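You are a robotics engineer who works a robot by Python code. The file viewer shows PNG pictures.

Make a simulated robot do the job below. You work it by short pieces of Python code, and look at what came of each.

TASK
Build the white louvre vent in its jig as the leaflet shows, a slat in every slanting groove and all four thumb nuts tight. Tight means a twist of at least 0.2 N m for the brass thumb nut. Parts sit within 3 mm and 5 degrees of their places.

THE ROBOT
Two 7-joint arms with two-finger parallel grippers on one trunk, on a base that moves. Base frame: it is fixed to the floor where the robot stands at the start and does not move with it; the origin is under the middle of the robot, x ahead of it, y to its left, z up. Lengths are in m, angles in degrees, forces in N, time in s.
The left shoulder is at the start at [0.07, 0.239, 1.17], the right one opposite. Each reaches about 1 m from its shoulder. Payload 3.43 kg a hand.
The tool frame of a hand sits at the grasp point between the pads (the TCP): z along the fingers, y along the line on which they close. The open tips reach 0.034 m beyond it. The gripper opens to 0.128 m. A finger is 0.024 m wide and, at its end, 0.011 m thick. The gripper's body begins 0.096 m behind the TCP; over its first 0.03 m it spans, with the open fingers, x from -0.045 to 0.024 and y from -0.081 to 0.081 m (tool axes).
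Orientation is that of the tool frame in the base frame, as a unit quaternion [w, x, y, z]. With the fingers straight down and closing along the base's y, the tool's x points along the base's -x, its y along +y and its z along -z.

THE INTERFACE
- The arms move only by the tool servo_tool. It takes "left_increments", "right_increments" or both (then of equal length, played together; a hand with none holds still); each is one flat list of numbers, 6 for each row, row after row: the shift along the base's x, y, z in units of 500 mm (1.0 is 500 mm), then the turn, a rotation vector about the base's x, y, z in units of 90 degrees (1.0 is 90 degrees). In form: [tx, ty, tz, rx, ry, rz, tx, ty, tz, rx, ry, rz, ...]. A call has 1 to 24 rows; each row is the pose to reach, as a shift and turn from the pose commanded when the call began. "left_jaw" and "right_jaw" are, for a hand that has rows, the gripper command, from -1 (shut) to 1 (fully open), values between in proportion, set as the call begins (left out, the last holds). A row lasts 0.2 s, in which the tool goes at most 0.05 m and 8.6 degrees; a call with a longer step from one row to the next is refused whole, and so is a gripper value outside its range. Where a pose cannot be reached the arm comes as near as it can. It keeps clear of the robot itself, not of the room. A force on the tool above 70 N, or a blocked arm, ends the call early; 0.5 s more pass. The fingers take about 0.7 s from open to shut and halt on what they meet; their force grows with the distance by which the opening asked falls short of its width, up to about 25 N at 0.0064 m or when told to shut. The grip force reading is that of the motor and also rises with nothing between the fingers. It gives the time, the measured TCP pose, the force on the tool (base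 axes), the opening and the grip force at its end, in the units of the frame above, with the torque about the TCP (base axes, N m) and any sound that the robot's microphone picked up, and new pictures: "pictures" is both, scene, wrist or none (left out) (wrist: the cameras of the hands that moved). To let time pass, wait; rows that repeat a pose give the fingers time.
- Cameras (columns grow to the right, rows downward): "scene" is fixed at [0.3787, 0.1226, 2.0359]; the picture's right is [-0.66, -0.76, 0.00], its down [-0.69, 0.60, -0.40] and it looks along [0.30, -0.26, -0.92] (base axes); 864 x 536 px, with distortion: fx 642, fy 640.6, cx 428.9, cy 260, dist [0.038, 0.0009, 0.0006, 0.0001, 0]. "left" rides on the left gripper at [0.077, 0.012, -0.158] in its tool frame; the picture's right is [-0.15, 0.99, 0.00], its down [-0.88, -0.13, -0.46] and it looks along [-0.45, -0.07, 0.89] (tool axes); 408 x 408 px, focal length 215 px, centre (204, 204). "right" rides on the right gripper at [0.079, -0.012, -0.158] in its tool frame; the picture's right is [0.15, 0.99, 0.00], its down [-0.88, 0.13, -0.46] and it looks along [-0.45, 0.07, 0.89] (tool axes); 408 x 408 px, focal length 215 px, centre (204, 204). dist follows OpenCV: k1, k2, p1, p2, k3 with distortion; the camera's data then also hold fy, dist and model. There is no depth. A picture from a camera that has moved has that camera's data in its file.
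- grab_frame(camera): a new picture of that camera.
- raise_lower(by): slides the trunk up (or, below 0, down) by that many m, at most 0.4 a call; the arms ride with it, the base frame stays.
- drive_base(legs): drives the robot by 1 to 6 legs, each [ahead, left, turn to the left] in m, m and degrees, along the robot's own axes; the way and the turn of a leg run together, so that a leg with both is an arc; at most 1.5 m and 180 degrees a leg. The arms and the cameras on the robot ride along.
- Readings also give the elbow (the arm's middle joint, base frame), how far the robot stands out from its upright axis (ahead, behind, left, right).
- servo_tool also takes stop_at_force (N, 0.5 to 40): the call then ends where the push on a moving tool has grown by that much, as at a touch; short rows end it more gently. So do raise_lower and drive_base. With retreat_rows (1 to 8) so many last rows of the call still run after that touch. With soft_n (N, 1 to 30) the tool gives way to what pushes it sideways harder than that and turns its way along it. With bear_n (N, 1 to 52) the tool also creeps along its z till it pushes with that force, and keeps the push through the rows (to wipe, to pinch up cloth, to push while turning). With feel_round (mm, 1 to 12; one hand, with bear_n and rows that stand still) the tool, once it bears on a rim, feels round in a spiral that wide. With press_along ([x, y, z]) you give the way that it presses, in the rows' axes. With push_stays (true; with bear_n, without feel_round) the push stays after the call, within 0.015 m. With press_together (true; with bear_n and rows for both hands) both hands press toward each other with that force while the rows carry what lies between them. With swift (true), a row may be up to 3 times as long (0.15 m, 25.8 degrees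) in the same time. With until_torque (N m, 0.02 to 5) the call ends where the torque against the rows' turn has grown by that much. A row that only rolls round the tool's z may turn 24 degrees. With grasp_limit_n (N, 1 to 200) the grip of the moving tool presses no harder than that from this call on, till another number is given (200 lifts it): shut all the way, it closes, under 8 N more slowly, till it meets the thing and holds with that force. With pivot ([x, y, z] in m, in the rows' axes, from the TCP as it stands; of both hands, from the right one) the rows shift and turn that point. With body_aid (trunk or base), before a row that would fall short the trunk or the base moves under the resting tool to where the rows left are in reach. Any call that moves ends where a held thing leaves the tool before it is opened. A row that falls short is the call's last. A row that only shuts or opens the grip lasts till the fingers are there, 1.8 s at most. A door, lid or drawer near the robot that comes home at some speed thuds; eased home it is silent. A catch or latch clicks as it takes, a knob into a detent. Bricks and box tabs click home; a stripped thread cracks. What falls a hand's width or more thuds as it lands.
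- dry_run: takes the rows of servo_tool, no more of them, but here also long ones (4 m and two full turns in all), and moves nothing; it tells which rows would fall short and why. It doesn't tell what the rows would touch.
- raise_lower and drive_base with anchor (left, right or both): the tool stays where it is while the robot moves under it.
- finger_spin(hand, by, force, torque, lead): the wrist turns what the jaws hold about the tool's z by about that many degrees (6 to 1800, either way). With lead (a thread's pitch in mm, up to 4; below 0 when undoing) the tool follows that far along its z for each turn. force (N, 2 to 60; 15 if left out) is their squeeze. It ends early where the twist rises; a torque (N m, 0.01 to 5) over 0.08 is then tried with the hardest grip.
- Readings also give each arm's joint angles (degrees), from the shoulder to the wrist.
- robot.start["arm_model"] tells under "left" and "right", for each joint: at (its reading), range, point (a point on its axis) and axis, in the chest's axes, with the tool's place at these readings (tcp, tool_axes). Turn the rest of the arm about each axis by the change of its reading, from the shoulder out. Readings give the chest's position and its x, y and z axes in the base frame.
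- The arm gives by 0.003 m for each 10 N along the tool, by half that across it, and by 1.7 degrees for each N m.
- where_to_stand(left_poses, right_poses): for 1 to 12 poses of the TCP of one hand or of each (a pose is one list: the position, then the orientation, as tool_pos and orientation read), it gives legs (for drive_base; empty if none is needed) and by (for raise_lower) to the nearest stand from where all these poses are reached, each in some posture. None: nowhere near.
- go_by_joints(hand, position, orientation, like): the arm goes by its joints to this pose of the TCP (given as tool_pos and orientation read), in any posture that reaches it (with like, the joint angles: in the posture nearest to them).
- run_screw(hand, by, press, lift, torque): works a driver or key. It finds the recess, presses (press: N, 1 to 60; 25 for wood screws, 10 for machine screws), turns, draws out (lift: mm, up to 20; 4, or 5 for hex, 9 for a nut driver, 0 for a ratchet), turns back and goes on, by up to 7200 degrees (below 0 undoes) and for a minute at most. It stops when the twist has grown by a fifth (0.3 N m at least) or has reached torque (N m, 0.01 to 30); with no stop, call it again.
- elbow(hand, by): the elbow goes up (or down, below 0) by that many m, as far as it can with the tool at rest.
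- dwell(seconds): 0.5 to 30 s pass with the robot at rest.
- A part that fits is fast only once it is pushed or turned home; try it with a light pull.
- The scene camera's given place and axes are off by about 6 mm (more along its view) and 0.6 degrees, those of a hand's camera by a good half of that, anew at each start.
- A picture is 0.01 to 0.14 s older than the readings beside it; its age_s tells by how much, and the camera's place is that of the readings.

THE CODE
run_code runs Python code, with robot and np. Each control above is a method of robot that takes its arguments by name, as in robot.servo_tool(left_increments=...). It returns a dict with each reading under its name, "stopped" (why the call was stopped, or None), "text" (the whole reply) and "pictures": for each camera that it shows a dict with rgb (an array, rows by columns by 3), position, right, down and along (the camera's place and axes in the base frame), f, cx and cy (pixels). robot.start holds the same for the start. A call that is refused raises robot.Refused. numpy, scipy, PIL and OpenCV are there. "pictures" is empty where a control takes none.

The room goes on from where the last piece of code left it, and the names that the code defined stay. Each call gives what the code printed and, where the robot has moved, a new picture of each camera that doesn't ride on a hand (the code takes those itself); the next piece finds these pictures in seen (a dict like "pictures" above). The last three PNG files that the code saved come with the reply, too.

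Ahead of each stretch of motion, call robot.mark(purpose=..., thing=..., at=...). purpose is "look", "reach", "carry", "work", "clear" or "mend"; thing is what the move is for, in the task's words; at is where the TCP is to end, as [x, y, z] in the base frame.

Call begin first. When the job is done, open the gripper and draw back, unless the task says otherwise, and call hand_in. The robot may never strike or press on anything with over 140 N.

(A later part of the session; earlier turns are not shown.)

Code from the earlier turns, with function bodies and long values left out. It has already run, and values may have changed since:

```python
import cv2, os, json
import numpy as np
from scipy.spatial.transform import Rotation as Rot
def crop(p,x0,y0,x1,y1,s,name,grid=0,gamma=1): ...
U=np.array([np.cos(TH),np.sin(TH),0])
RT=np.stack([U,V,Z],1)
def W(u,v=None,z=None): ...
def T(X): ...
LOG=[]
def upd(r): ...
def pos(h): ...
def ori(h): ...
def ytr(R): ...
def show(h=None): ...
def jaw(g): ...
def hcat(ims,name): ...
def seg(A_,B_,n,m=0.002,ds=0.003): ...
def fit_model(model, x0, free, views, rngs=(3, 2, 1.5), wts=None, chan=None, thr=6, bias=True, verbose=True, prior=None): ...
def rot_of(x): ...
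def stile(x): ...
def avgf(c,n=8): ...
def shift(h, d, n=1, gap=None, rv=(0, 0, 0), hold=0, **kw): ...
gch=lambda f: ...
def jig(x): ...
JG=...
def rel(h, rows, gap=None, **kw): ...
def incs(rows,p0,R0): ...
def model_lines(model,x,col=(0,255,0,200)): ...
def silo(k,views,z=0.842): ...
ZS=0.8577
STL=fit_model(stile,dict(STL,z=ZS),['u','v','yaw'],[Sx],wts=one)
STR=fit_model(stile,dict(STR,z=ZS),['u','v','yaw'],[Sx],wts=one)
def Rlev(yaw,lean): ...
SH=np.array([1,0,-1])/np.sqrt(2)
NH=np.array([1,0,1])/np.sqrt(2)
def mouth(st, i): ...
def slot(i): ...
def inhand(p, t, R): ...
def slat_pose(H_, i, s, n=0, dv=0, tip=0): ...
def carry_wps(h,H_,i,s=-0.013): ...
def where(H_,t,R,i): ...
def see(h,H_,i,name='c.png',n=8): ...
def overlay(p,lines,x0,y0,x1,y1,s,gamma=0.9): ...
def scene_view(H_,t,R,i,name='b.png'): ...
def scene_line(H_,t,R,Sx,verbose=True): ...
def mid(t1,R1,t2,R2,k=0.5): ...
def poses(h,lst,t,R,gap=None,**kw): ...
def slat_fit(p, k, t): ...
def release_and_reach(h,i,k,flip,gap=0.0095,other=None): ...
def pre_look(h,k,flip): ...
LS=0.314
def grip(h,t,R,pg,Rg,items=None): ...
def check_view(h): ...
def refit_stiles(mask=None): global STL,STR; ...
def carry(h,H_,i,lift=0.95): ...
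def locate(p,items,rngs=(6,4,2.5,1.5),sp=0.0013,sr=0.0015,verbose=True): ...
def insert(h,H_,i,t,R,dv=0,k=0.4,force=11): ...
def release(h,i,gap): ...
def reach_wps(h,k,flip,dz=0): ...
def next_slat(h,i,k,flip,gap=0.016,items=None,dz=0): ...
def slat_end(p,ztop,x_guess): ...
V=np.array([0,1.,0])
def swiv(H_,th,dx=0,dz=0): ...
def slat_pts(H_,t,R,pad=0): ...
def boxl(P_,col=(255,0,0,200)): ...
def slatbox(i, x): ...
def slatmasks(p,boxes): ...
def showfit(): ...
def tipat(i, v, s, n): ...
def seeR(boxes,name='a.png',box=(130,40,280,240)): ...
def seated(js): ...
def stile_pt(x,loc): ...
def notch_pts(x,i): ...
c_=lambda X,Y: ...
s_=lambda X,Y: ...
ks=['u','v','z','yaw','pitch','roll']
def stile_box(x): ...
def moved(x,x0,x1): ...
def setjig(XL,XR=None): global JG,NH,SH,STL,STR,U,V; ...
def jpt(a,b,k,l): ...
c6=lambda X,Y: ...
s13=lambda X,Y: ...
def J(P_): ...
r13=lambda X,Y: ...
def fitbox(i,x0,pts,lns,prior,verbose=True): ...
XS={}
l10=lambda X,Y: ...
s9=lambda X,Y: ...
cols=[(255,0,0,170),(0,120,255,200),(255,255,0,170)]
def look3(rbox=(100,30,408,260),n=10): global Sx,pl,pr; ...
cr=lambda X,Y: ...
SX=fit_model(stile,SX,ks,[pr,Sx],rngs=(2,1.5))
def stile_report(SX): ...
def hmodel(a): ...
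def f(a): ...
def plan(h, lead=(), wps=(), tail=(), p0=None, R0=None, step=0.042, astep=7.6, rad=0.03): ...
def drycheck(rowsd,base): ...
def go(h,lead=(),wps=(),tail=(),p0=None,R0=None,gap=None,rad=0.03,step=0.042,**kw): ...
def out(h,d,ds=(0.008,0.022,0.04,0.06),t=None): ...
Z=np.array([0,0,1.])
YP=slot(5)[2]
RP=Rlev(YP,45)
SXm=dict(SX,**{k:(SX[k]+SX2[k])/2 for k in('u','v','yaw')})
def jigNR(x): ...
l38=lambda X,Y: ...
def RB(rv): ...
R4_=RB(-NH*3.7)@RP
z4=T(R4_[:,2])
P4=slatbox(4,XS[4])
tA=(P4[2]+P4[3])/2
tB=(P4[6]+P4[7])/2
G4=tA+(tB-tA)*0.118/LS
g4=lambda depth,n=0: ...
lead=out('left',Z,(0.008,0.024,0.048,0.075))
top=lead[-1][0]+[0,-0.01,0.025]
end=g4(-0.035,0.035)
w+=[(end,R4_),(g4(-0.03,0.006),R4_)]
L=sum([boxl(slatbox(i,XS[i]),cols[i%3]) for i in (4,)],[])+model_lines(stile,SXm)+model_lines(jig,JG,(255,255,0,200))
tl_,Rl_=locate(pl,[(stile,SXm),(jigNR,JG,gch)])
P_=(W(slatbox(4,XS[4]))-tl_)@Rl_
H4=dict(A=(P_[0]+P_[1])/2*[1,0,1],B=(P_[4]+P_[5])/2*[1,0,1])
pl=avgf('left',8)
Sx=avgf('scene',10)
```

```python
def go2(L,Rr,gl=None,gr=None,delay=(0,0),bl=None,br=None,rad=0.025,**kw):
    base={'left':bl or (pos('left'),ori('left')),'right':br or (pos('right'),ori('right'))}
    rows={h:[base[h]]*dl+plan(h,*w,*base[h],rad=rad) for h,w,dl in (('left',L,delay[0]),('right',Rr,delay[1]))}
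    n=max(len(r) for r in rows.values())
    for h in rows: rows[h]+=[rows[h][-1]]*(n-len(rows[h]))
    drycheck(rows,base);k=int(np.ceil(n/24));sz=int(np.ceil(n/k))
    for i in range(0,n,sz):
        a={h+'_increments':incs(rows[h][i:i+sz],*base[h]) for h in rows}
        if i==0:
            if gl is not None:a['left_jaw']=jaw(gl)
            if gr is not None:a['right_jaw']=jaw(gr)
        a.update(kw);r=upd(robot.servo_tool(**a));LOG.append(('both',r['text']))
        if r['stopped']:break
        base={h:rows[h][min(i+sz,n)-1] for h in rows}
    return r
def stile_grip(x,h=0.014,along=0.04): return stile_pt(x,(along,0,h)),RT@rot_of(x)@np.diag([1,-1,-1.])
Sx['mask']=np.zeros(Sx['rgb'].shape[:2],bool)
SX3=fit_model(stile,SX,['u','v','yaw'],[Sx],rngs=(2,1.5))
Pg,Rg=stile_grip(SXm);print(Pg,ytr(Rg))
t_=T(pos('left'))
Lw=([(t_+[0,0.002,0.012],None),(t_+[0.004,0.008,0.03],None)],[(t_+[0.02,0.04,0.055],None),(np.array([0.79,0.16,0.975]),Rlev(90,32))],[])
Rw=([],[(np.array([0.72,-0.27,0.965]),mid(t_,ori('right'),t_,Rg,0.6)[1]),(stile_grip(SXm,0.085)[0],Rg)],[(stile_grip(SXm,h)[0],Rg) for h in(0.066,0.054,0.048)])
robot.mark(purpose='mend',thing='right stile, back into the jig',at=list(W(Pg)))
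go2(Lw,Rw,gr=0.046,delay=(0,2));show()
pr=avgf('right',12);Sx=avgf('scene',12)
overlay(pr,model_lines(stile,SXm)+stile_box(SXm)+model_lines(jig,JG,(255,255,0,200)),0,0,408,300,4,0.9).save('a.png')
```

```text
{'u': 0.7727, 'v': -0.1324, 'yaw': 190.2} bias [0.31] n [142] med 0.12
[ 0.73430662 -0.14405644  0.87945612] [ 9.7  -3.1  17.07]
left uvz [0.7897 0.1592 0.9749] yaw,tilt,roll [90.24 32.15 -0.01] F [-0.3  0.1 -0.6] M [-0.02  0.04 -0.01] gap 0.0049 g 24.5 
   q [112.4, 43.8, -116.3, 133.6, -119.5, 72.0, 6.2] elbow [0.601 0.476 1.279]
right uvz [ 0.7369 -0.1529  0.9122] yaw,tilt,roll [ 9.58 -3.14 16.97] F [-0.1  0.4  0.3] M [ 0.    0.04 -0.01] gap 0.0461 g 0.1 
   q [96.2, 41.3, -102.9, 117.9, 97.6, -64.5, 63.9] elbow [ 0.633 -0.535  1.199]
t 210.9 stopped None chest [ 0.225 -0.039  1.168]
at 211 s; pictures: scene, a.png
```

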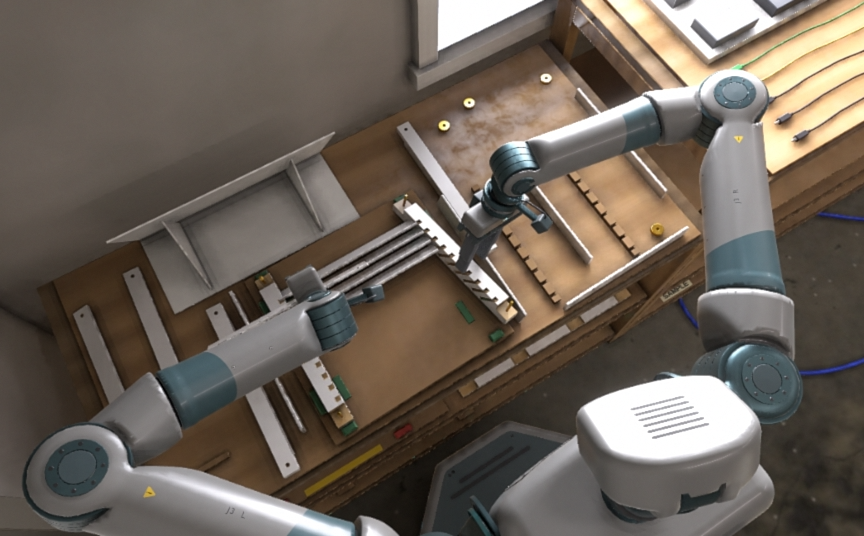

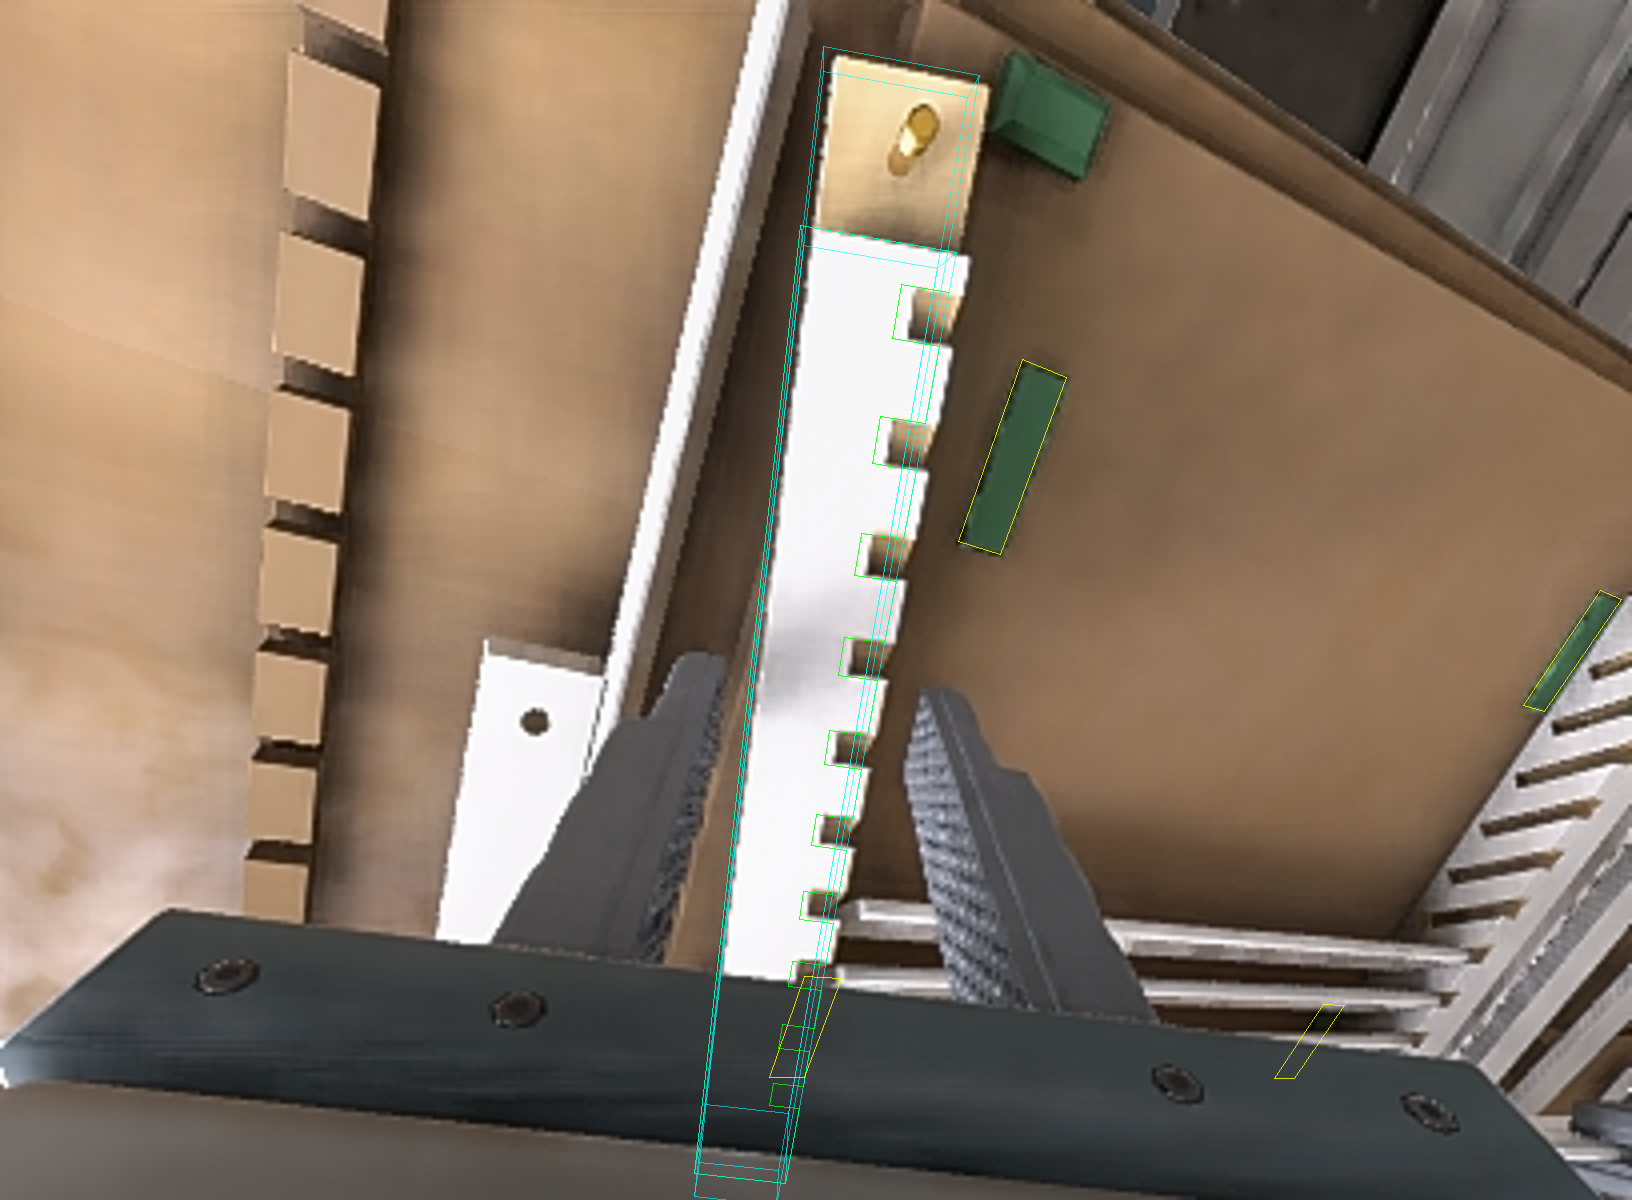

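```python
def stile2(x):
    sg,o,R=stile(x);sg=list(sg)
    for k in(1,-1):
        sg.append(seg((k*0.171,-0.016,-0.016),(k*0.171,0.016,-0.016),(k,0,0),0.004,0.003))
        for s_ in(1,-1):sg.append(seg((k*0.146,s_*0.016,-0.016),(k*0.171,s_*0.016,-0.016),(0,s_,0),0.003,0.003))
    return sg,o,R
def jigN(x):
    sg,o,R=jig(x);return sg[8:16],o,R
Sx['mask']=np.zeros(Sx['rgb'].shape[:2],bool)
tr_,Rr_=locate(pr,[(jigN,JG,gch)],rngs=(2.5,1.5));print(T(tr_),ytr(Rr_))
cv2.fillConvexPoly((m:=np.zeros(Sx['rgb'].shape[:2],np.uint8)),np.array([[450,230],[500,215],[500,255],[455,278]]),1);Sx['mask']=m>0
SY=fit_model(stile2,dict(SXm,v=SXm['v']+0.002),ks,[pr,Sx],rngs=(3,2,1.5));stile_report(SY)
SY2=fit_model(stile2,SY,ks,[pr],rngs=(2,1.5));stile_report(SY2)
hcat([overlay(pr,model_lines(stile2,SY)+stile_box(SY)+model_lines(jig,JG,(255,255,0,200)),170,0,290,260,5,1.6),overlay(Sx,model_lines(stile2,SY)+stile_box(SY),385,185,530,335,8,1.0)],'a.png')
```

```text
view shift mm [-0.4 -0.9  1. ] deg [-0.04  0.01  0.03] bias 0.32 n [60] med 0.11
[ 0.73531483 -0.15353849  0.91391659] [ 9.6  -3.06 16.92]
{'u': 0.7722, 'v': -0.132, 'z': 0.8671, 'yaw': 189.78, 'pitch': -0.79, 'roll': -14.66} bias [0.14 0.12] n [103, 156] med 0.12
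far end inner bottom [165.2  27.3  12.2]
far end outer bottom [169.7  -3.3   4.1]
near end inner bottom [-172.9  -24.4   16.8]
near end outer bottom [-168.3  -55.     8.7]
com [ -0.8 -17.6  24.9]
{'u': 0.7722, 'v': -0.1314, 'z': 0.8657, 'yaw': 189.77, 'pitch': 0.34, 'roll': -15.84} bias [0.25] n [113] med 0.19
far end inner bottom [165.9  27.6  14.6]
far end outer bottom [170.5  -2.9   5.8]
near end inner bottom [-172.4  -22.3   12.6]
near end outer bottom [-167.9  -52.7    3.9]
com [ -0.5 -16.6  23.7]
at 211 s; pictures: a.png
```

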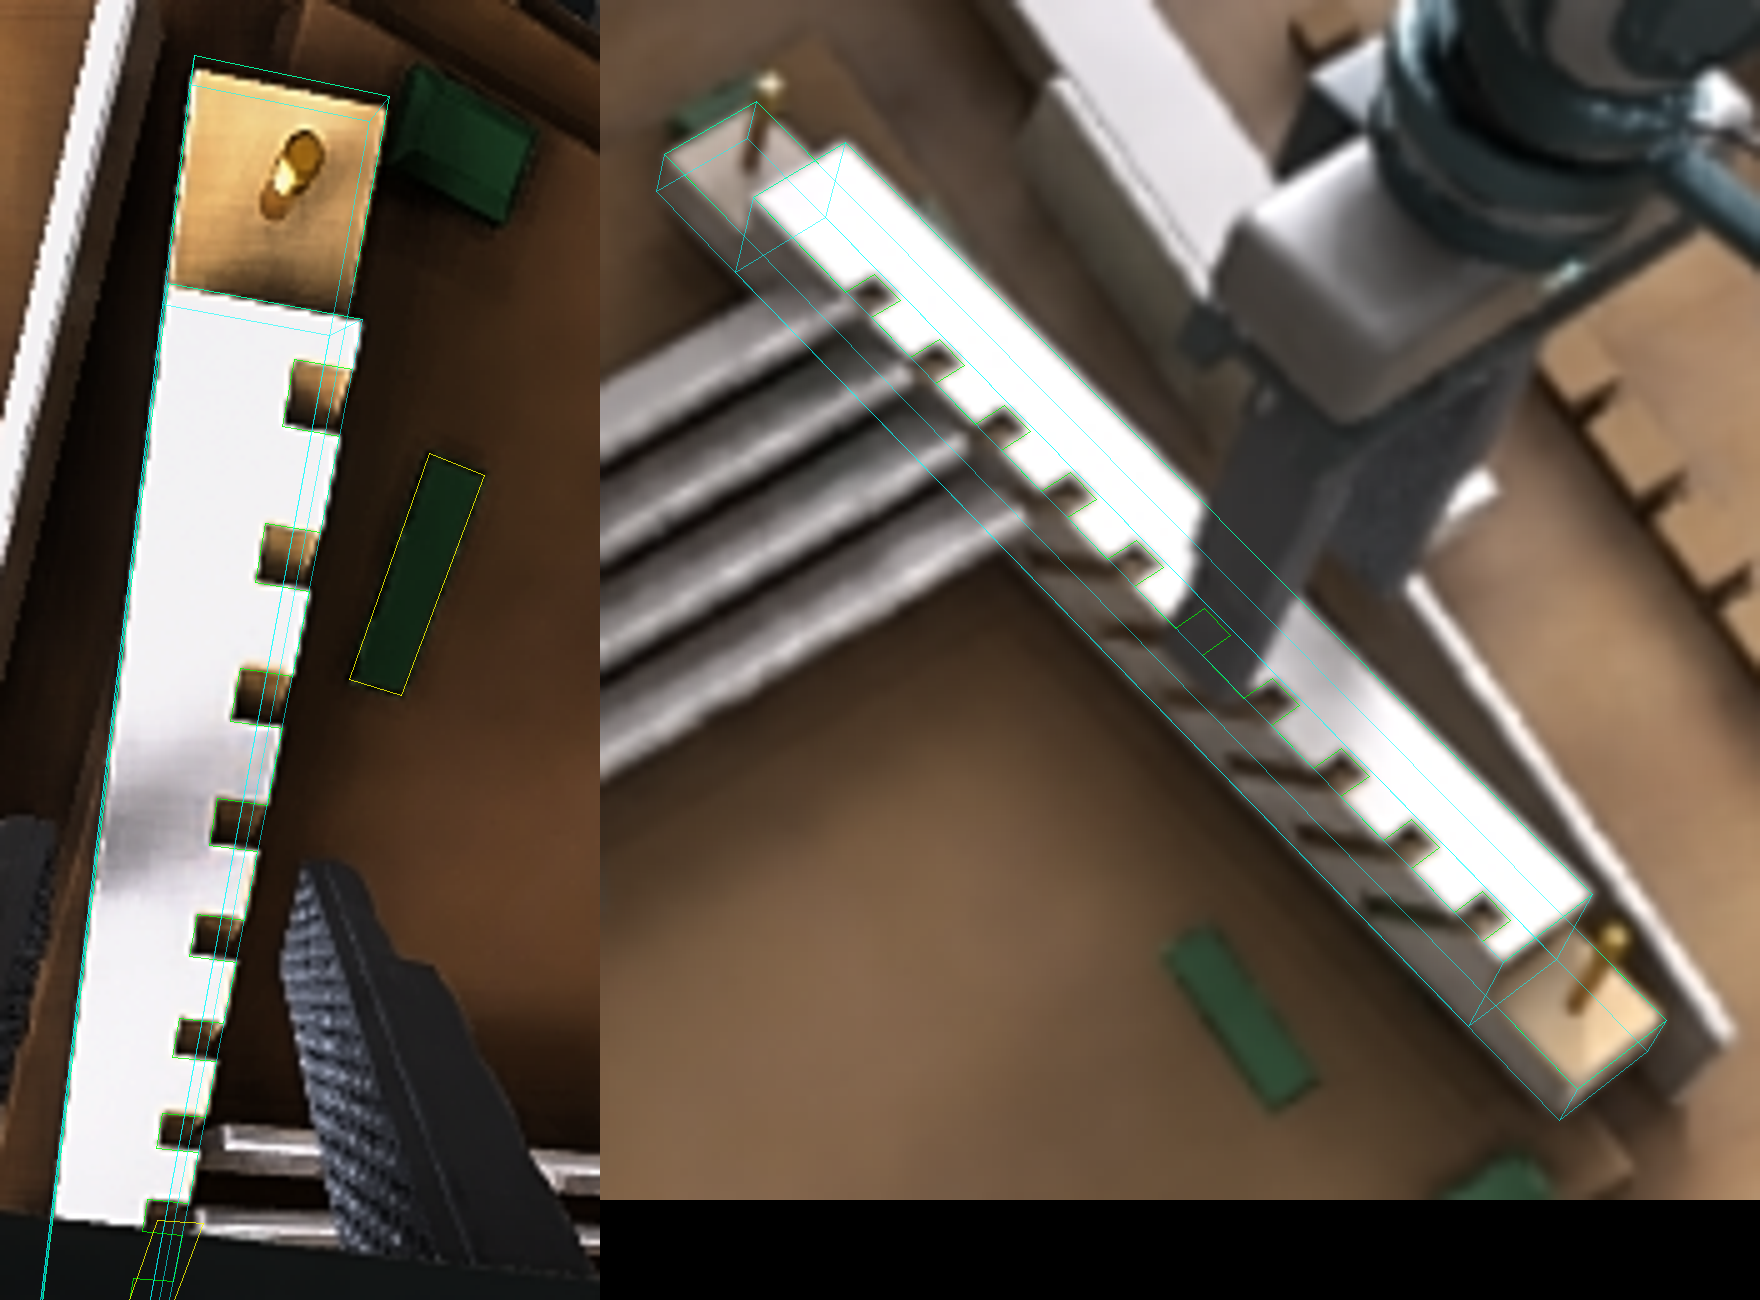

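```python
SY=dict(SY,u=0.7722,v=-0.1318,z=0.8667,yaw=189.78,pitch=-0.5,roll=-15.5)
Pg,Rg=stile_grip(SY)
poses('right',[(stile_grip(SY,h)[0],Rg) for h in(0.04,0.03,0.021,0.016,0.014)],tr_,Rr_,stop_at_force=4);show('right')
pr=avgf('right',12);tr_,Rr_=locate(pr,[(stile,SY),(jigN,JG,gch)],rngs=(4,2.5,1.5));print(T(tr_),ytr(Rr_),Pg,ytr(Rg))
print('stile centre line in tool',[((W(stile_pt(SY,(a,0,0)))-tr_)@Rr_*1000).round(1) for a in(0.139,0.04,-0.139)])
overlay(pr,model_lines(stile2,SY)+model_lines(jig,JG,(255,255,0,200)),100,0,350,270,5,1.2).save('a.png')
```

```text
right uvz [ 0.7343 -0.1427  0.879 ] yaw,tilt,roll [ 9.65 -2.91 15.61] F [-0.4 -0.4  0.3] M [-0.01 -0.01  0.  ] gap 0.0461 g 0.0 
   q [93.4, 38.8, -104.5, 117.4, 92.9, -63.3, 66.6] elbow [ 0.648 -0.52   1.183]
t 212.9 stopped None chest [ 0.225 -0.039  1.168]
view shift mm [ 0.3 -1.3  1.3] deg [-0.11 -0.02  0.07] bias 0.14 n [76, 30] med 0.16
[ 0.73380309 -0.14307284  0.88142686] [ 9.63 -2.7  15.27] [ 0.73355455 -0.14235236  0.88052668] [ 9.43 -3.1  15.2 ]
stile centre line in tool [array([99.2,  0.8, 14.4]), array([ 0.2,  0.5, 15.1]), array([-178.8,   -0.1,   16.3])]
at 213 s; pictures: scene, a.png
```

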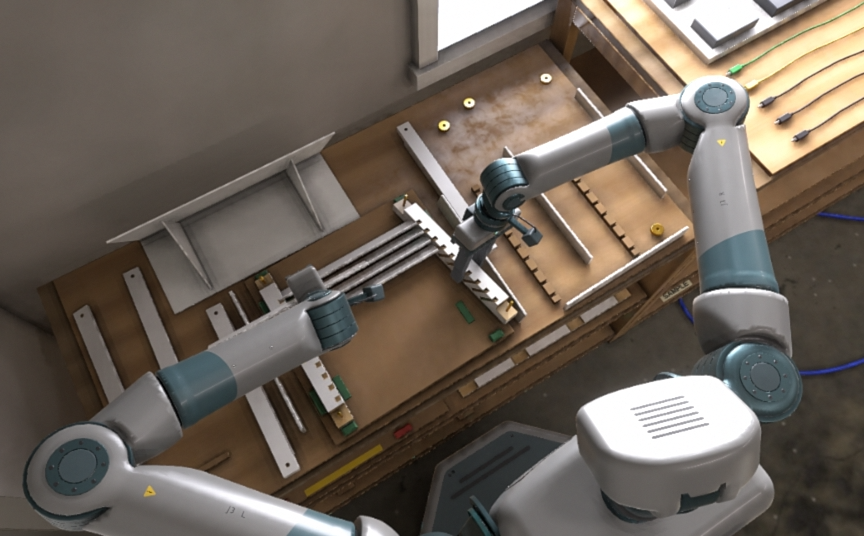

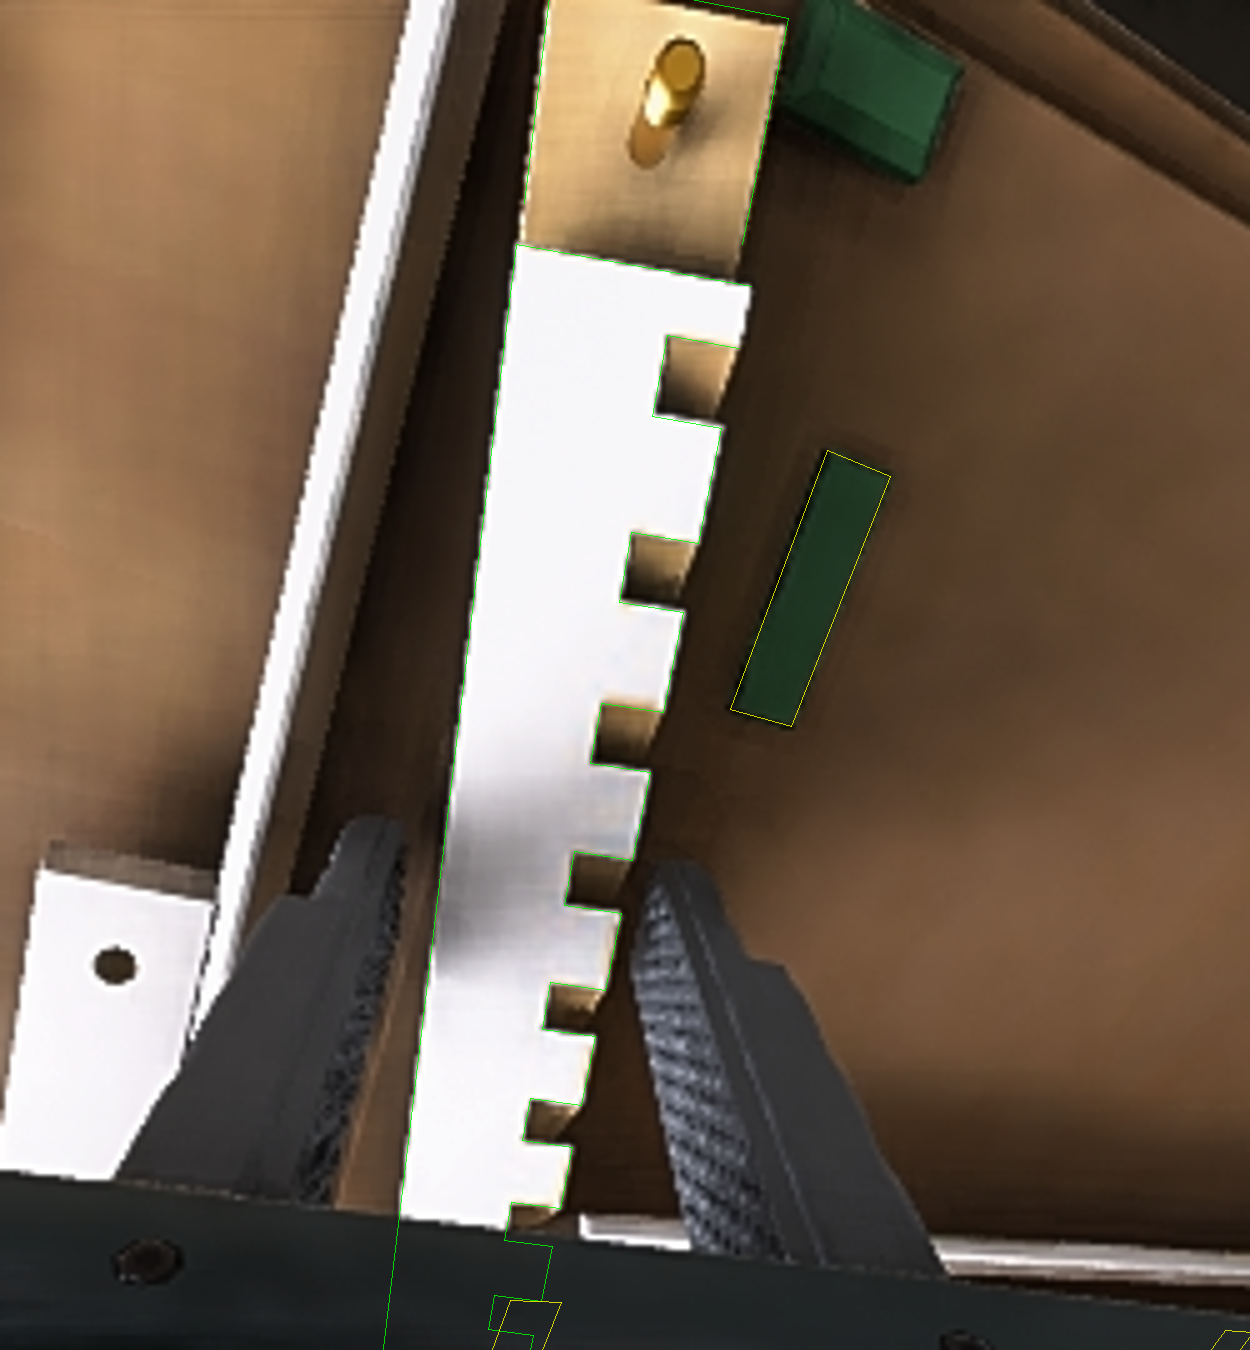

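```python
shift('right',T(Rr_[:,1])*0.001,gap=0,grasp_limit_n=7,hold=4);show('right')
shift('right',(0,0,0),gap=0,grasp_limit_n=200);show('right')
pr=avgf('right',12);Sx=avgf('scene',12);tr_,Rr_=locate(pr,[(jigNR,JG,gch)],rngs=(2.5,1.5));print(T(tr_),ytr(Rr_))
cv2.fillConvexPoly((m:=np.zeros(Sx['rgb'].shape[:2],np.uint8)),np.array([[450,230],[500,215],[490,260],[455,290],[445,275]]),1);Sx['mask']=m>0
SZ=fit_model(stile2,SY,ks,[pr,Sx],rngs=(2,1.5));stile_report(SZ)
print('stile centre line in tool',[((W(stile_pt(SZ,(a,0,0)))-tr_)@Rr_*1000).round(1) for a in(0.139,0.04,-0.139)])
hcat([overlay(pr,model_lines(stile2,SZ)+model_lines(jig,JG,(255,255,0,200)),150,0,300,270,4.5,1.3),overlay(Sx,[],385,185,530,335,8,1.0)],'a.png')
```

```text
right uvz [ 0.7334 -0.1412  0.8784] yaw,tilt,roll [ 9.4  -3.06 15.34] F [-1.   0.1  1.1] M [-0.07  0.04 -0.08] gap 0.0319 g 7.3 
   q [93.4, 38.6, -104.4, 117.3, 93.1, -63.5, 66.8] elbow [ 0.647 -0.52   1.181]
t 214.1 stopped None chest [ 0.225 -0.039  1.168]
right uvz [ 0.7334 -0.1411  0.8784] yaw,tilt,roll [ 9.4  -3.06 15.34] F [ 0.4 -1.5 -0.3] M [-0.05 -0.03 -0.04] gap 0.0318 g 24.9 
   q [93.4, 38.5, -104.4, 117.2, 93.1, -63.5, 67.0] elbow [ 0.647 -0.519  1.18 ]
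t 214.6 stopped None chest [ 0.225 -0.039  1.168]
view shift mm [-1.  -0.8 -0.5] deg [-0.02  0.01  0.01] bias 0.31 n [30] med 0.08
[ 0.73344642 -0.14167743  0.8799645 ] [ 9.27 -2.96 15.35]
{'u': 0.7725, 'v': -0.1316, 'z': 0.8669, 'yaw': 189.26, 'pitch': -1.23, 'roll': -14.81} bias [-0.05  0.13] n [64, 149] med 0.11
far end inner bottom [165.6  26.6  10.8]
far end outer bottom [169.9  -4.1   2.6]
near end inner bottom [-172.8  -22.7   17.9]
near end outer bottom [-168.5  -53.3    9.7]
com [ -0.6 -17.1  24.7]
stile centre line in tool [array([98.7,  0.7, 11.5]), array([-0.3,  0.1, 12.8]), array([-179.2,   -1.1,   15.1])]
at 215 s; pictures: scene, a.png
```

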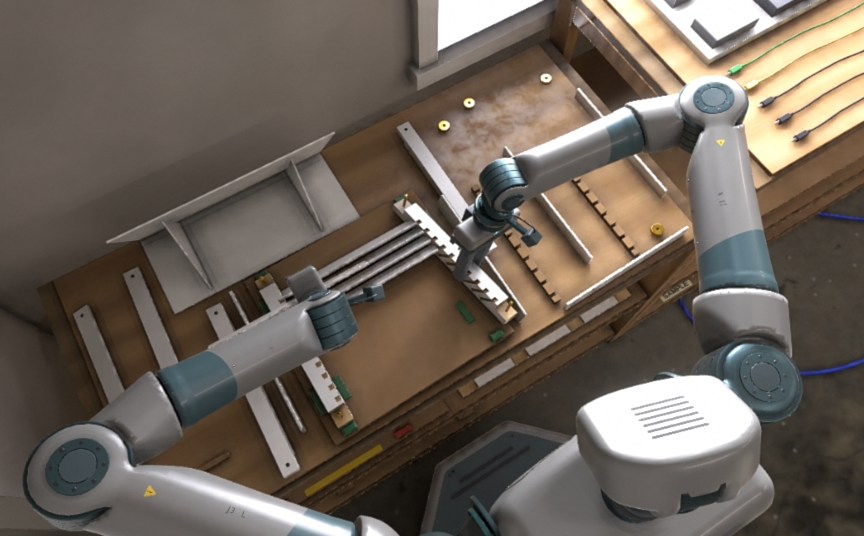

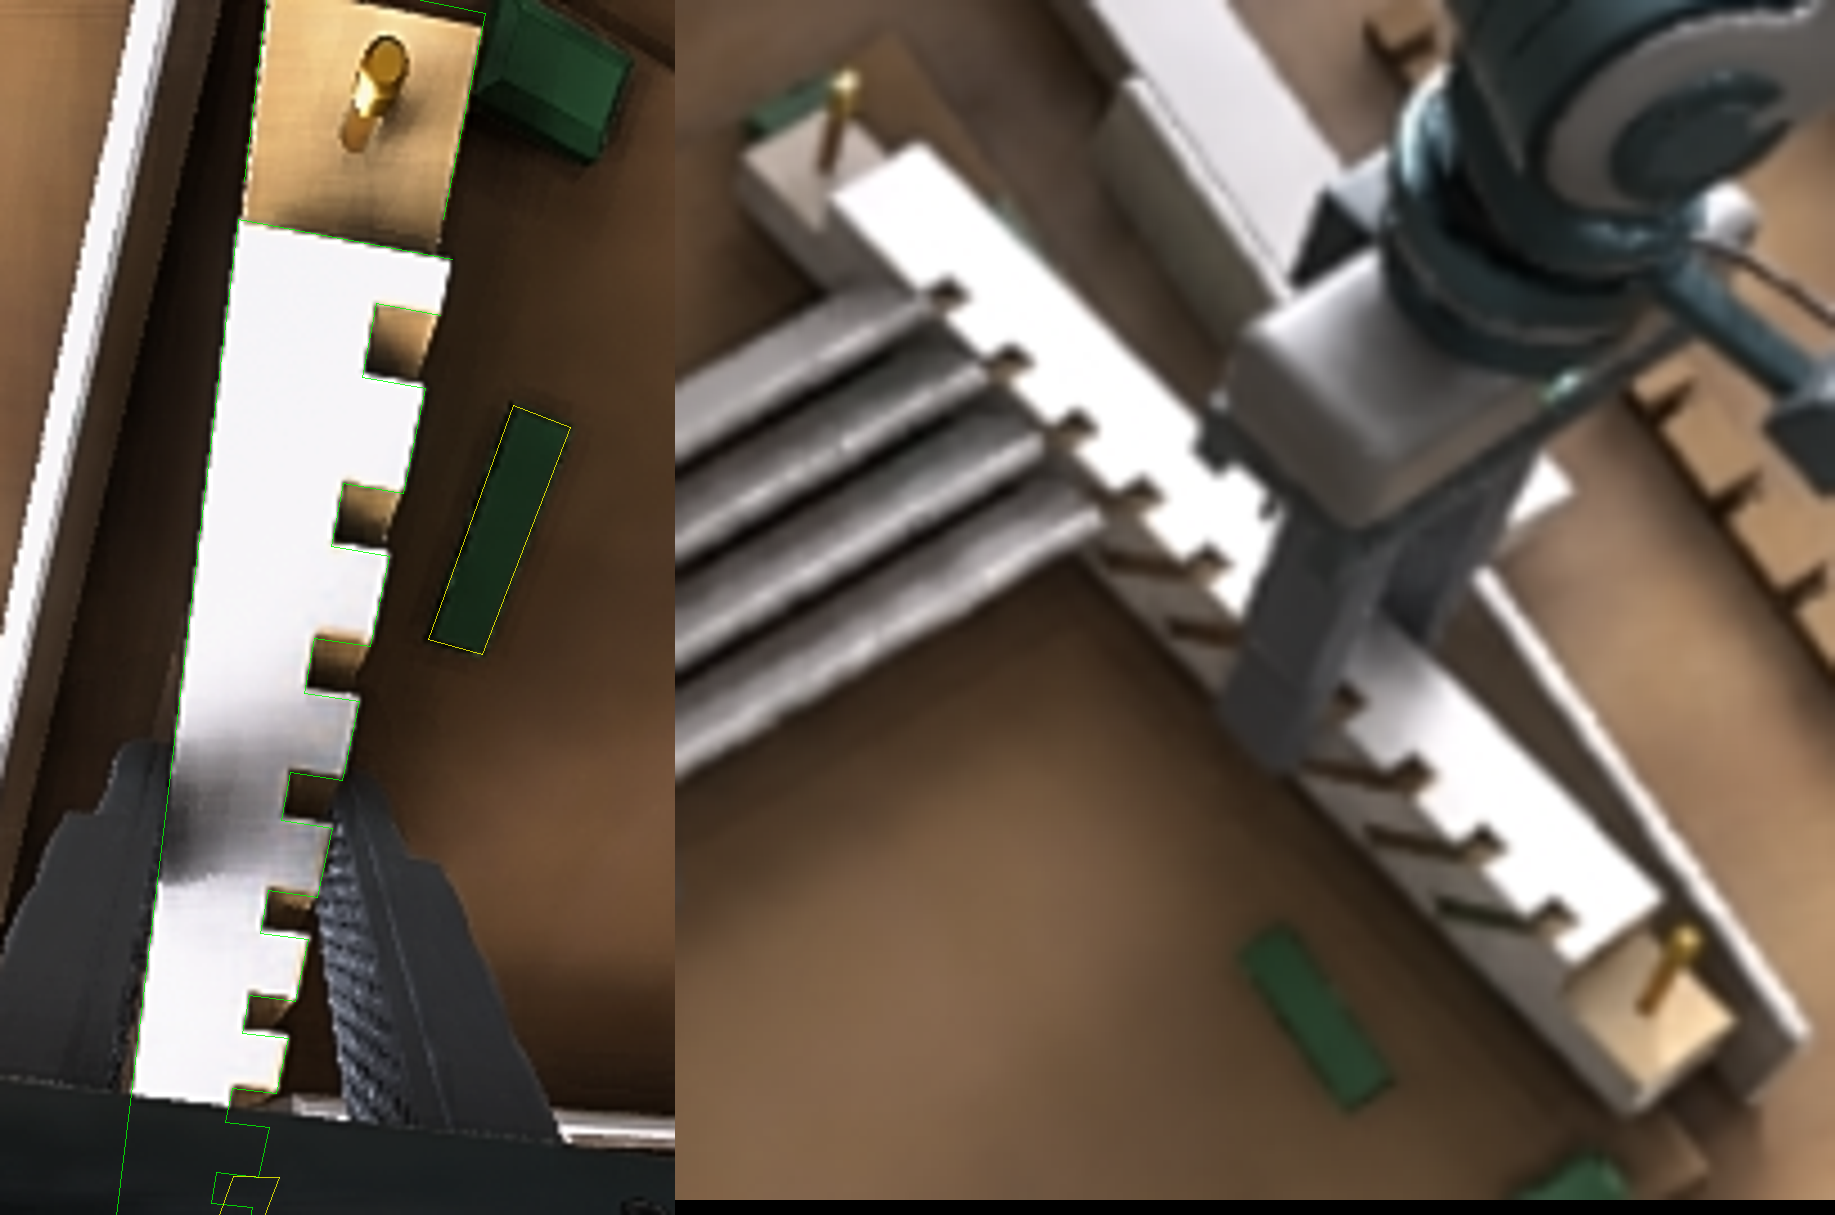

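```python
def tool_for(x,pin=0.45,h=0.0135):
    Rb=rot_of(x)@np.diag([1,-1,-1.])@Rot.from_euler('y',pin,degrees=True).as_matrix()
    return stile_pt(x,(0.04,0,0))-Rb@[0,0,h],RT@Rb
def stile_from(t,R,pin=0.45,h=0.0135):
    Rb=RT.T@R;Rs=Rb@Rot.from_euler('y',-pin,degrees=True).as_matrix()@np.diag([1,-1,-1.]);o=T(t)+Rb@[0,0,h]-Rs@[0.04,0,0]
    # rot_of = Rz(yaw) Rx(roll) Ry(pitch)
    yw,ro,pi=Rot.from_matrix(Rs).as_euler('ZXY',degrees=True);return dict(STR,u=o[0],v=o[1],z=o[2],yaw=yw%360,roll=ro,pitch=pi)
for pin in(0.45,-0.45):
    x=stile_from(tr_,Rr_,pin);print(pin,{k:round(x[k],4) for k in ks},[((W(stile_pt(x,(a,0,0)))-tr_)@Rr_*1000).round(1) for a in(0.139,0.04,-0.139)])
```

```text
0.45 {'u': np.float64(0.7722), 'v': np.float64(-0.1314), 'z': np.float64(0.867), 'yaw': np.float64(189.6166), 'pitch': np.float64(0.0601), 'roll': np.float64(-15.6249)} [array([99. ,  0. , 14.3]), array([-0. ,  0. , 13.5]), array([-179. ,   -0. ,   12.1])]
-0.45 {'u': np.float64(0.7722), 'v': np.float64(-0.1313), 'z': np.float64(0.8664), 'yaw': np.float64(189.6166), 'pitch': np.float64(-0.8399), 'roll': np.float64(-15.6249)} [array([99. ,  0. , 12.7]), array([ 0. ,  0. , 13.5]), array([-179. ,    0. ,   14.9])]
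at 215 s; pictures: none, as the robot has not moved
```

```python
PIN=-0.5
x0=stile_from(tr_,Rr_,PIN);x1=dict(STR,z=ZS+0.0125,pitch=0,roll=0);lst=[]
for k in(0.05,0.13,0.23,0.34,0.45,0.56,0.67,0.78,0.88,0.95,1):
    x=dict(STR,**{q:x0[q]+(x1[q]-x0[q])*k for q in ks});x['z']+=0.0022*np.sin(np.pi*min(1,k*1.3))**0.7
    # keep the inner bottom edge moving evenly
    lst.append(tool_for(x,PIN))
    print(k,[J(stile_pt(x,l)) for l in((-0.126,-0.016,-0.032),(-0.051,-0.016,-0.032),(0.08,0.016,-0.032),(0.171,0,-0.032),(-0.171,0,-0.032))])
robot.mark(purpose='mend',thing='right stile, back into the jig',at=list(W(tool_for(dict(STR,pitch=0,roll=0),PIN)[0])))
poses('right',lst,tr_,Rr_,stop_at_force=7);show('right')
pr=avgf('right',12);Sx=avgf('scene',12);tr_,Rr_=locate(pr,[(jigNR,JG,gch)],rngs=(3,2,1.5));x=stile_from(tr_,Rr_,PIN);print({k:round(x[k],4) for k in ks},STR)
hcat([overlay(pr,model_lines(stile2,x)+model_lines(jig,JG,(255,255,0,200)),130,0,300,270,4.5,1.1),overlay(Sx,[],375,185,520,350,7,1.0)],'a.png')
```

```text
0.05 [array([121.1,  21.2,  13. ]), array([46.8, 10.6, 14. ]), array([-78.6, -38.6,   7.7]), array([-170.8,  -36.1,   13.1]), array([167.7,  12.2,   8.2])]
0.13 [array([121.6,  20.8,  13.5]), array([47.3, 11.1, 14.5]), array([-78.7, -36.7,   8.7]), array([-170.9,  -33. ,   13.7]), array([168.2,  11.2,   9.2])]
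0.23 [array([122.3,  20.3,  14. ]), array([47.8, 11.7, 14.9]), array([-78.8, -34.3,   9.7]), array([-171. ,  -29.1,   14.1]), array([168.8,   9.9,  10.1])]
0.34 [array([123.1,  19.7,  14.3]), array([48.4, 12.4, 15. ]), array([-78.9, -31.7,  10.6]), array([-171. ,  -24.9,   14.4]), array([169.3,   8.4,  10.9])]
0.45 [array([123.7,  19.1,  14.2]), array([48.9, 13.1, 14.9]), array([-79.1, -29.1,  11.2]), array([-171.1,  -20.7,   14.3]), array([169.8,   7. ,  11.5])]
0.56 [array([124.3,  18.5,  13.9]), array([49.4, 13.7, 14.4]), array([-79.3, -26.5,  11.5]), array([-171.1,  -16.5,   14. ]), array([170.2,   5.6,  11.7])]
0.67 [array([124.8,  17.9,  13.3]), array([49.9, 14.3, 13.7]), array([-79.4, -23.9,  11.5]), array([-171.1,  -12.4,   13.4]), array([170.5,   4.2,  11.6])]
0.78 [array([125.3,  17.3,  12.2]), array([50.3, 14.9, 12.5]), array([-79.6, -21.3,  11. ]), array([-171.1,   -8.2,   12.3]), array([170.8,   2.8,  11.1])]
0.88 [array([125.6,  16.7,  12.3]), array([50.6, 15.4, 12.5]), array([-79.8, -18.9,  11.7]), array([-171. ,   -4.5,   12.4]), array([170.9,   1.5,  11.7])]
0.95 [array([125.9,  16.3,  12.4]), array([50.9, 15.8, 12.5]), array([-79.9, -17.2,  12.2]), array([-171. ,   -1.9,   12.4]), array([171. ,   0.6,  12.2])]
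1 [array([126. ,  16. ,  12.5]), array([51. , 16. , 12.5]), array([-80. , -16. ,  12.5]), array([-171. ,   -0. ,   12.5]), array([171. ,   0. ,  12.5])]
right uvz [ 0.7341 -0.1105  0.8817] yaw,tilt,roll [ 1.44 -0.35  0.08] F [-1.1 -1.9 -3.4] M [-0.09  0.28 -0.14] gap 0.0318 g 25.0 
   q [98.5, 25.3, -108.7, 115.3, 90.8, -73.2, 87.3] elbow [ 0.689 -0.433  1.216]
t 217.2 stopped None chest [ 0.226 -0.039  1.167]
view shift mm [-1.   1.4 -2.3] deg [0.01 0.01 0.01] bias 0.15 n [15] med 0.08
{'u': np.float64(0.7713), 'v': np.float64(-0.108), 'z': np.float64(0.8643), 'yaw': np.float64(181.3807), 'pitch': np.float64(-0.7415), 'roll': np.float64(0.0692)} {'L': 0.278, 'w': 0.032, 'n0': np.float64(0.014691659509547794), 'pit': np.float64(0.024951845890448146), 'm': 0.0098, 'd': np.float64(0.010000251985491185), 'z': 0.8577, 'u': np.float64(0.7716181016457712), 'v': np.float64(-0.11019549983430005), 'yaw': np.float64(181.29679015374032), 'e': 1, 's': -1, 'pitch': 0}
at 217 s; pictures: scene, a.png
```

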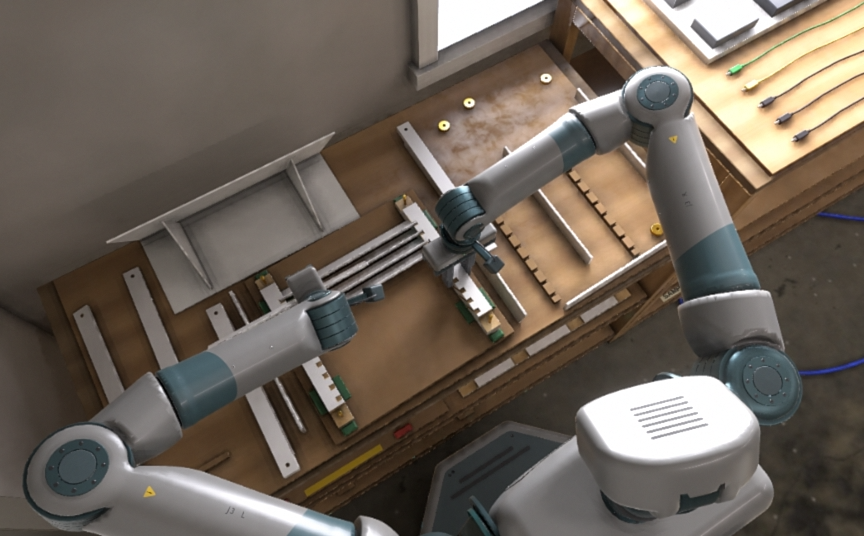

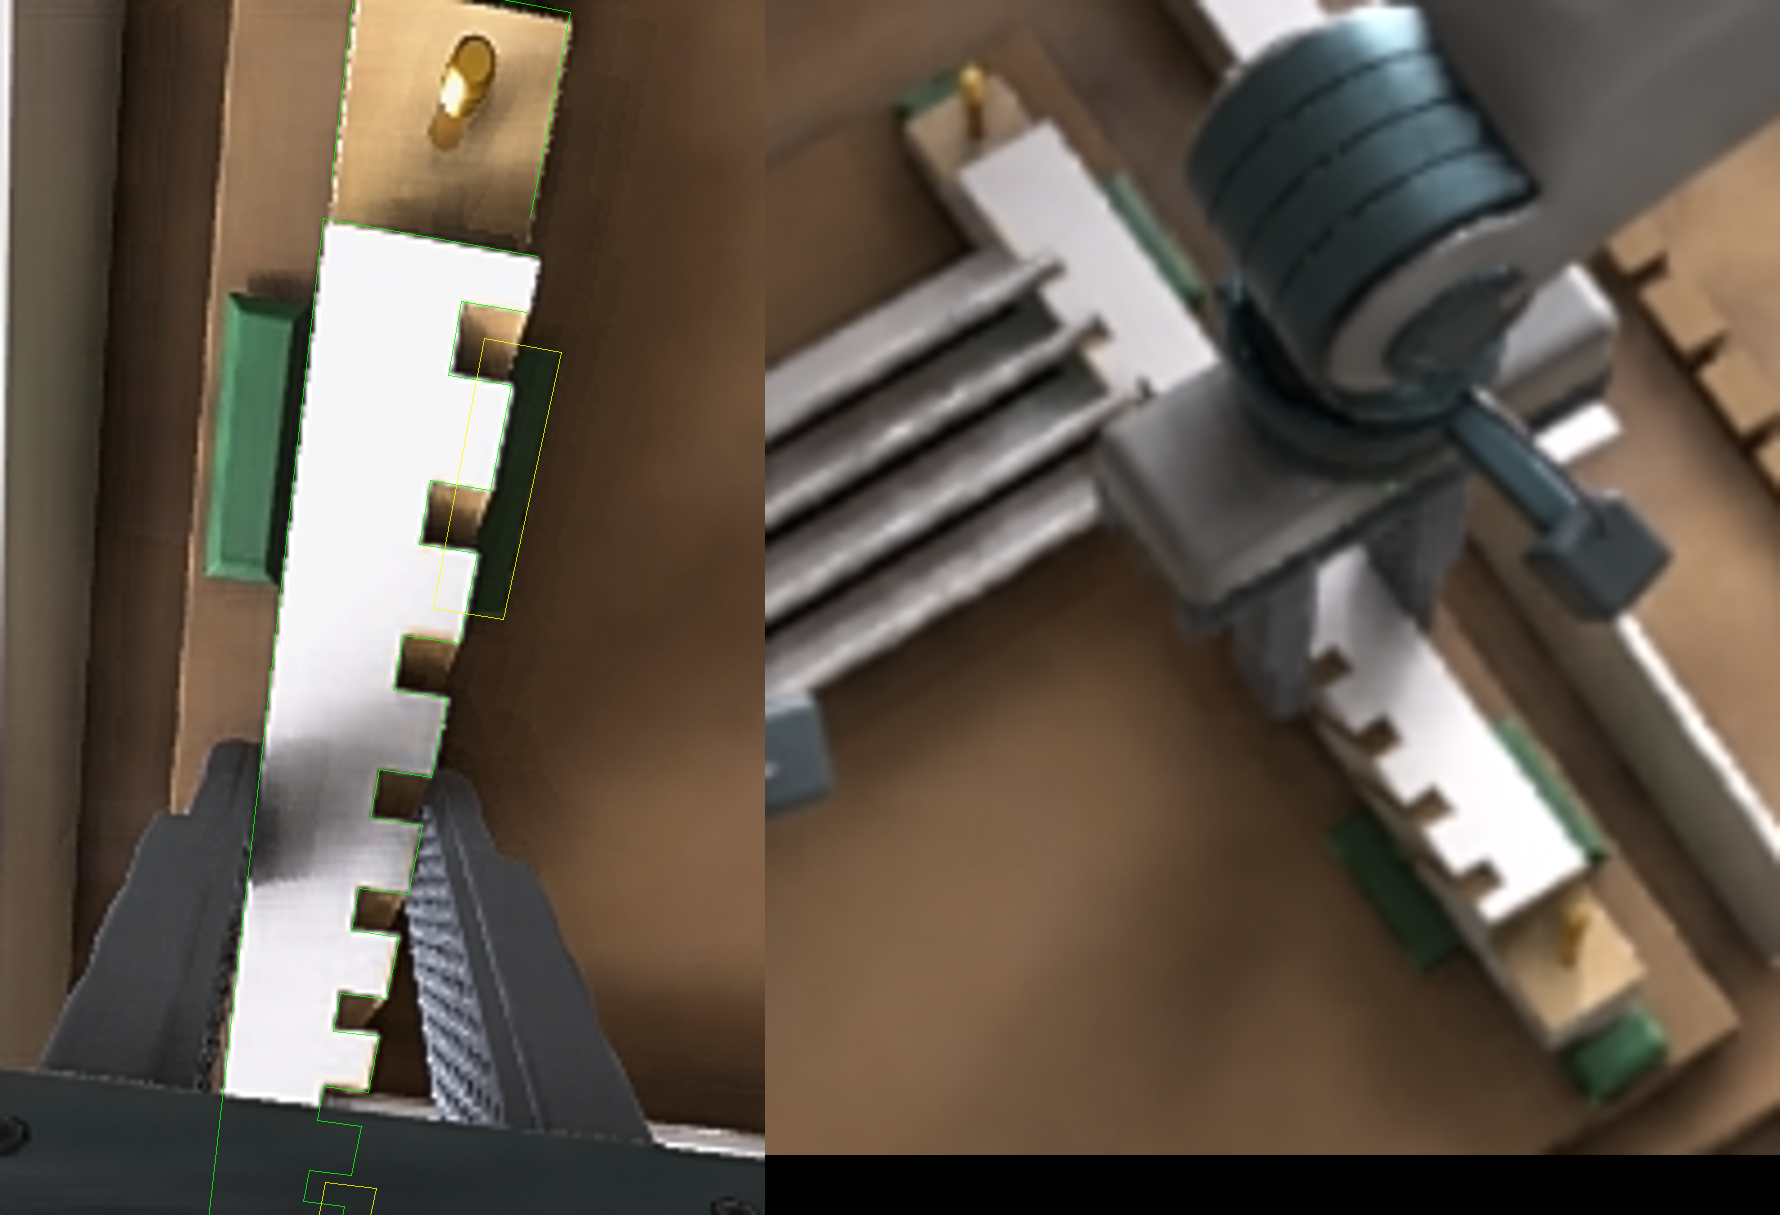

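```python
cv2.fillConvexPoly((m:=np.zeros(Sx['rgb'].shape[:2],np.uint8)),np.array([[432,196],[490,196],[495,250],[475,275],[455,285],[420,248],[438,235]]),1);Sx['mask']=m>0
x=stile_from(pos('right'),ori('right'),PIN);print({k:round(x[k],4) for k in ks})
x=fit_model(stile2,x,['u','v','yaw'],[Sx],rngs=(2,1.5));print(J([x['u'],x['v'],x['z']]),x['yaw']-STR['yaw'])
XLn=fit_model(stile2,STL,['u','v','yaw'],[Sx],rngs=(1.5,1.5))
```

```text
{'u': np.float64(0.774), 'v': np.float64(-0.1095), 'z': np.float64(0.8676), 'yaw': np.float64(181.4386), 'pitch': np.float64(-0.8513), 'roll': np.float64(-0.0896)}
{'u': 0.7721, 'v': -0.1099, 'yaw': 181.48} bias [0.1] n [132] med 0.14
[ 0.4  0.3 41.9] 0.18202142586181935
{'u': 0.7642, 'v': 0.2168, 'yaw': 1.35} bias [0.22] n [137] med 0.13
at 217 s; pictures: none, as the robot has not moved
```

```python
rows=[(-Z*d-V*0.0006*min(1,d/0.003)-U*0.0004*min(1,d/0.003),V*-0.5*min(1,d/0.005)) for d in(0.002,0.004,0.006,0.008,0.0095,0.011,0.0122,0.0134,0.0146)]
rel('right',rows,stop_at_force=10);show('right')
pr=avgf('right',12);Sx=avgf('scene',12);x=stile_from(pos('right'),ori('right'),PIN);print({k:round(x[k],4) for k in ks})
hcat([overlay(pr,[],130,0,300,270,4.5,1.1),overlay(Sx,model_lines(stile2,STR),375,185,520,350,7,1.0)],'a.png')
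```

```text
>> ["stopped in row 9 (right hand): the force on the tool changed by as much as was asked; the commanded pose now lies on the row's line, as far along as the tool got"]
right uvz [ 0.7313 -0.1095  0.8738] yaw,tilt,roll [ 1.32  0.81 -0.04] F [-3.4 -0.5 -1.9] M [ 0.03  0.01 -0.01] gap 0.0318 g 24.2 
   q [98.0, 25.3, -109.1, 116.1, 88.7, -72.8, 88.7] elbow [ 0.693 -0.435  1.212]
t 219.4 stopped stopped in row 9 (right hand): the force on the tool changed by as much as was asked; the commanded pose now lies on the row's line, as far along as the tool got chest [ 0.226 -0.039  1.166]
{'u': np.float64(0.7715), 'v': np.float64(-0.1086), 'z': np.float64(0.8605), 'yaw': np.float64(181.3242), 'pitch': np.float64(0.3086), 'roll': np.float64(0.0557)}
at 219 s; pictures: scene, a.png
```

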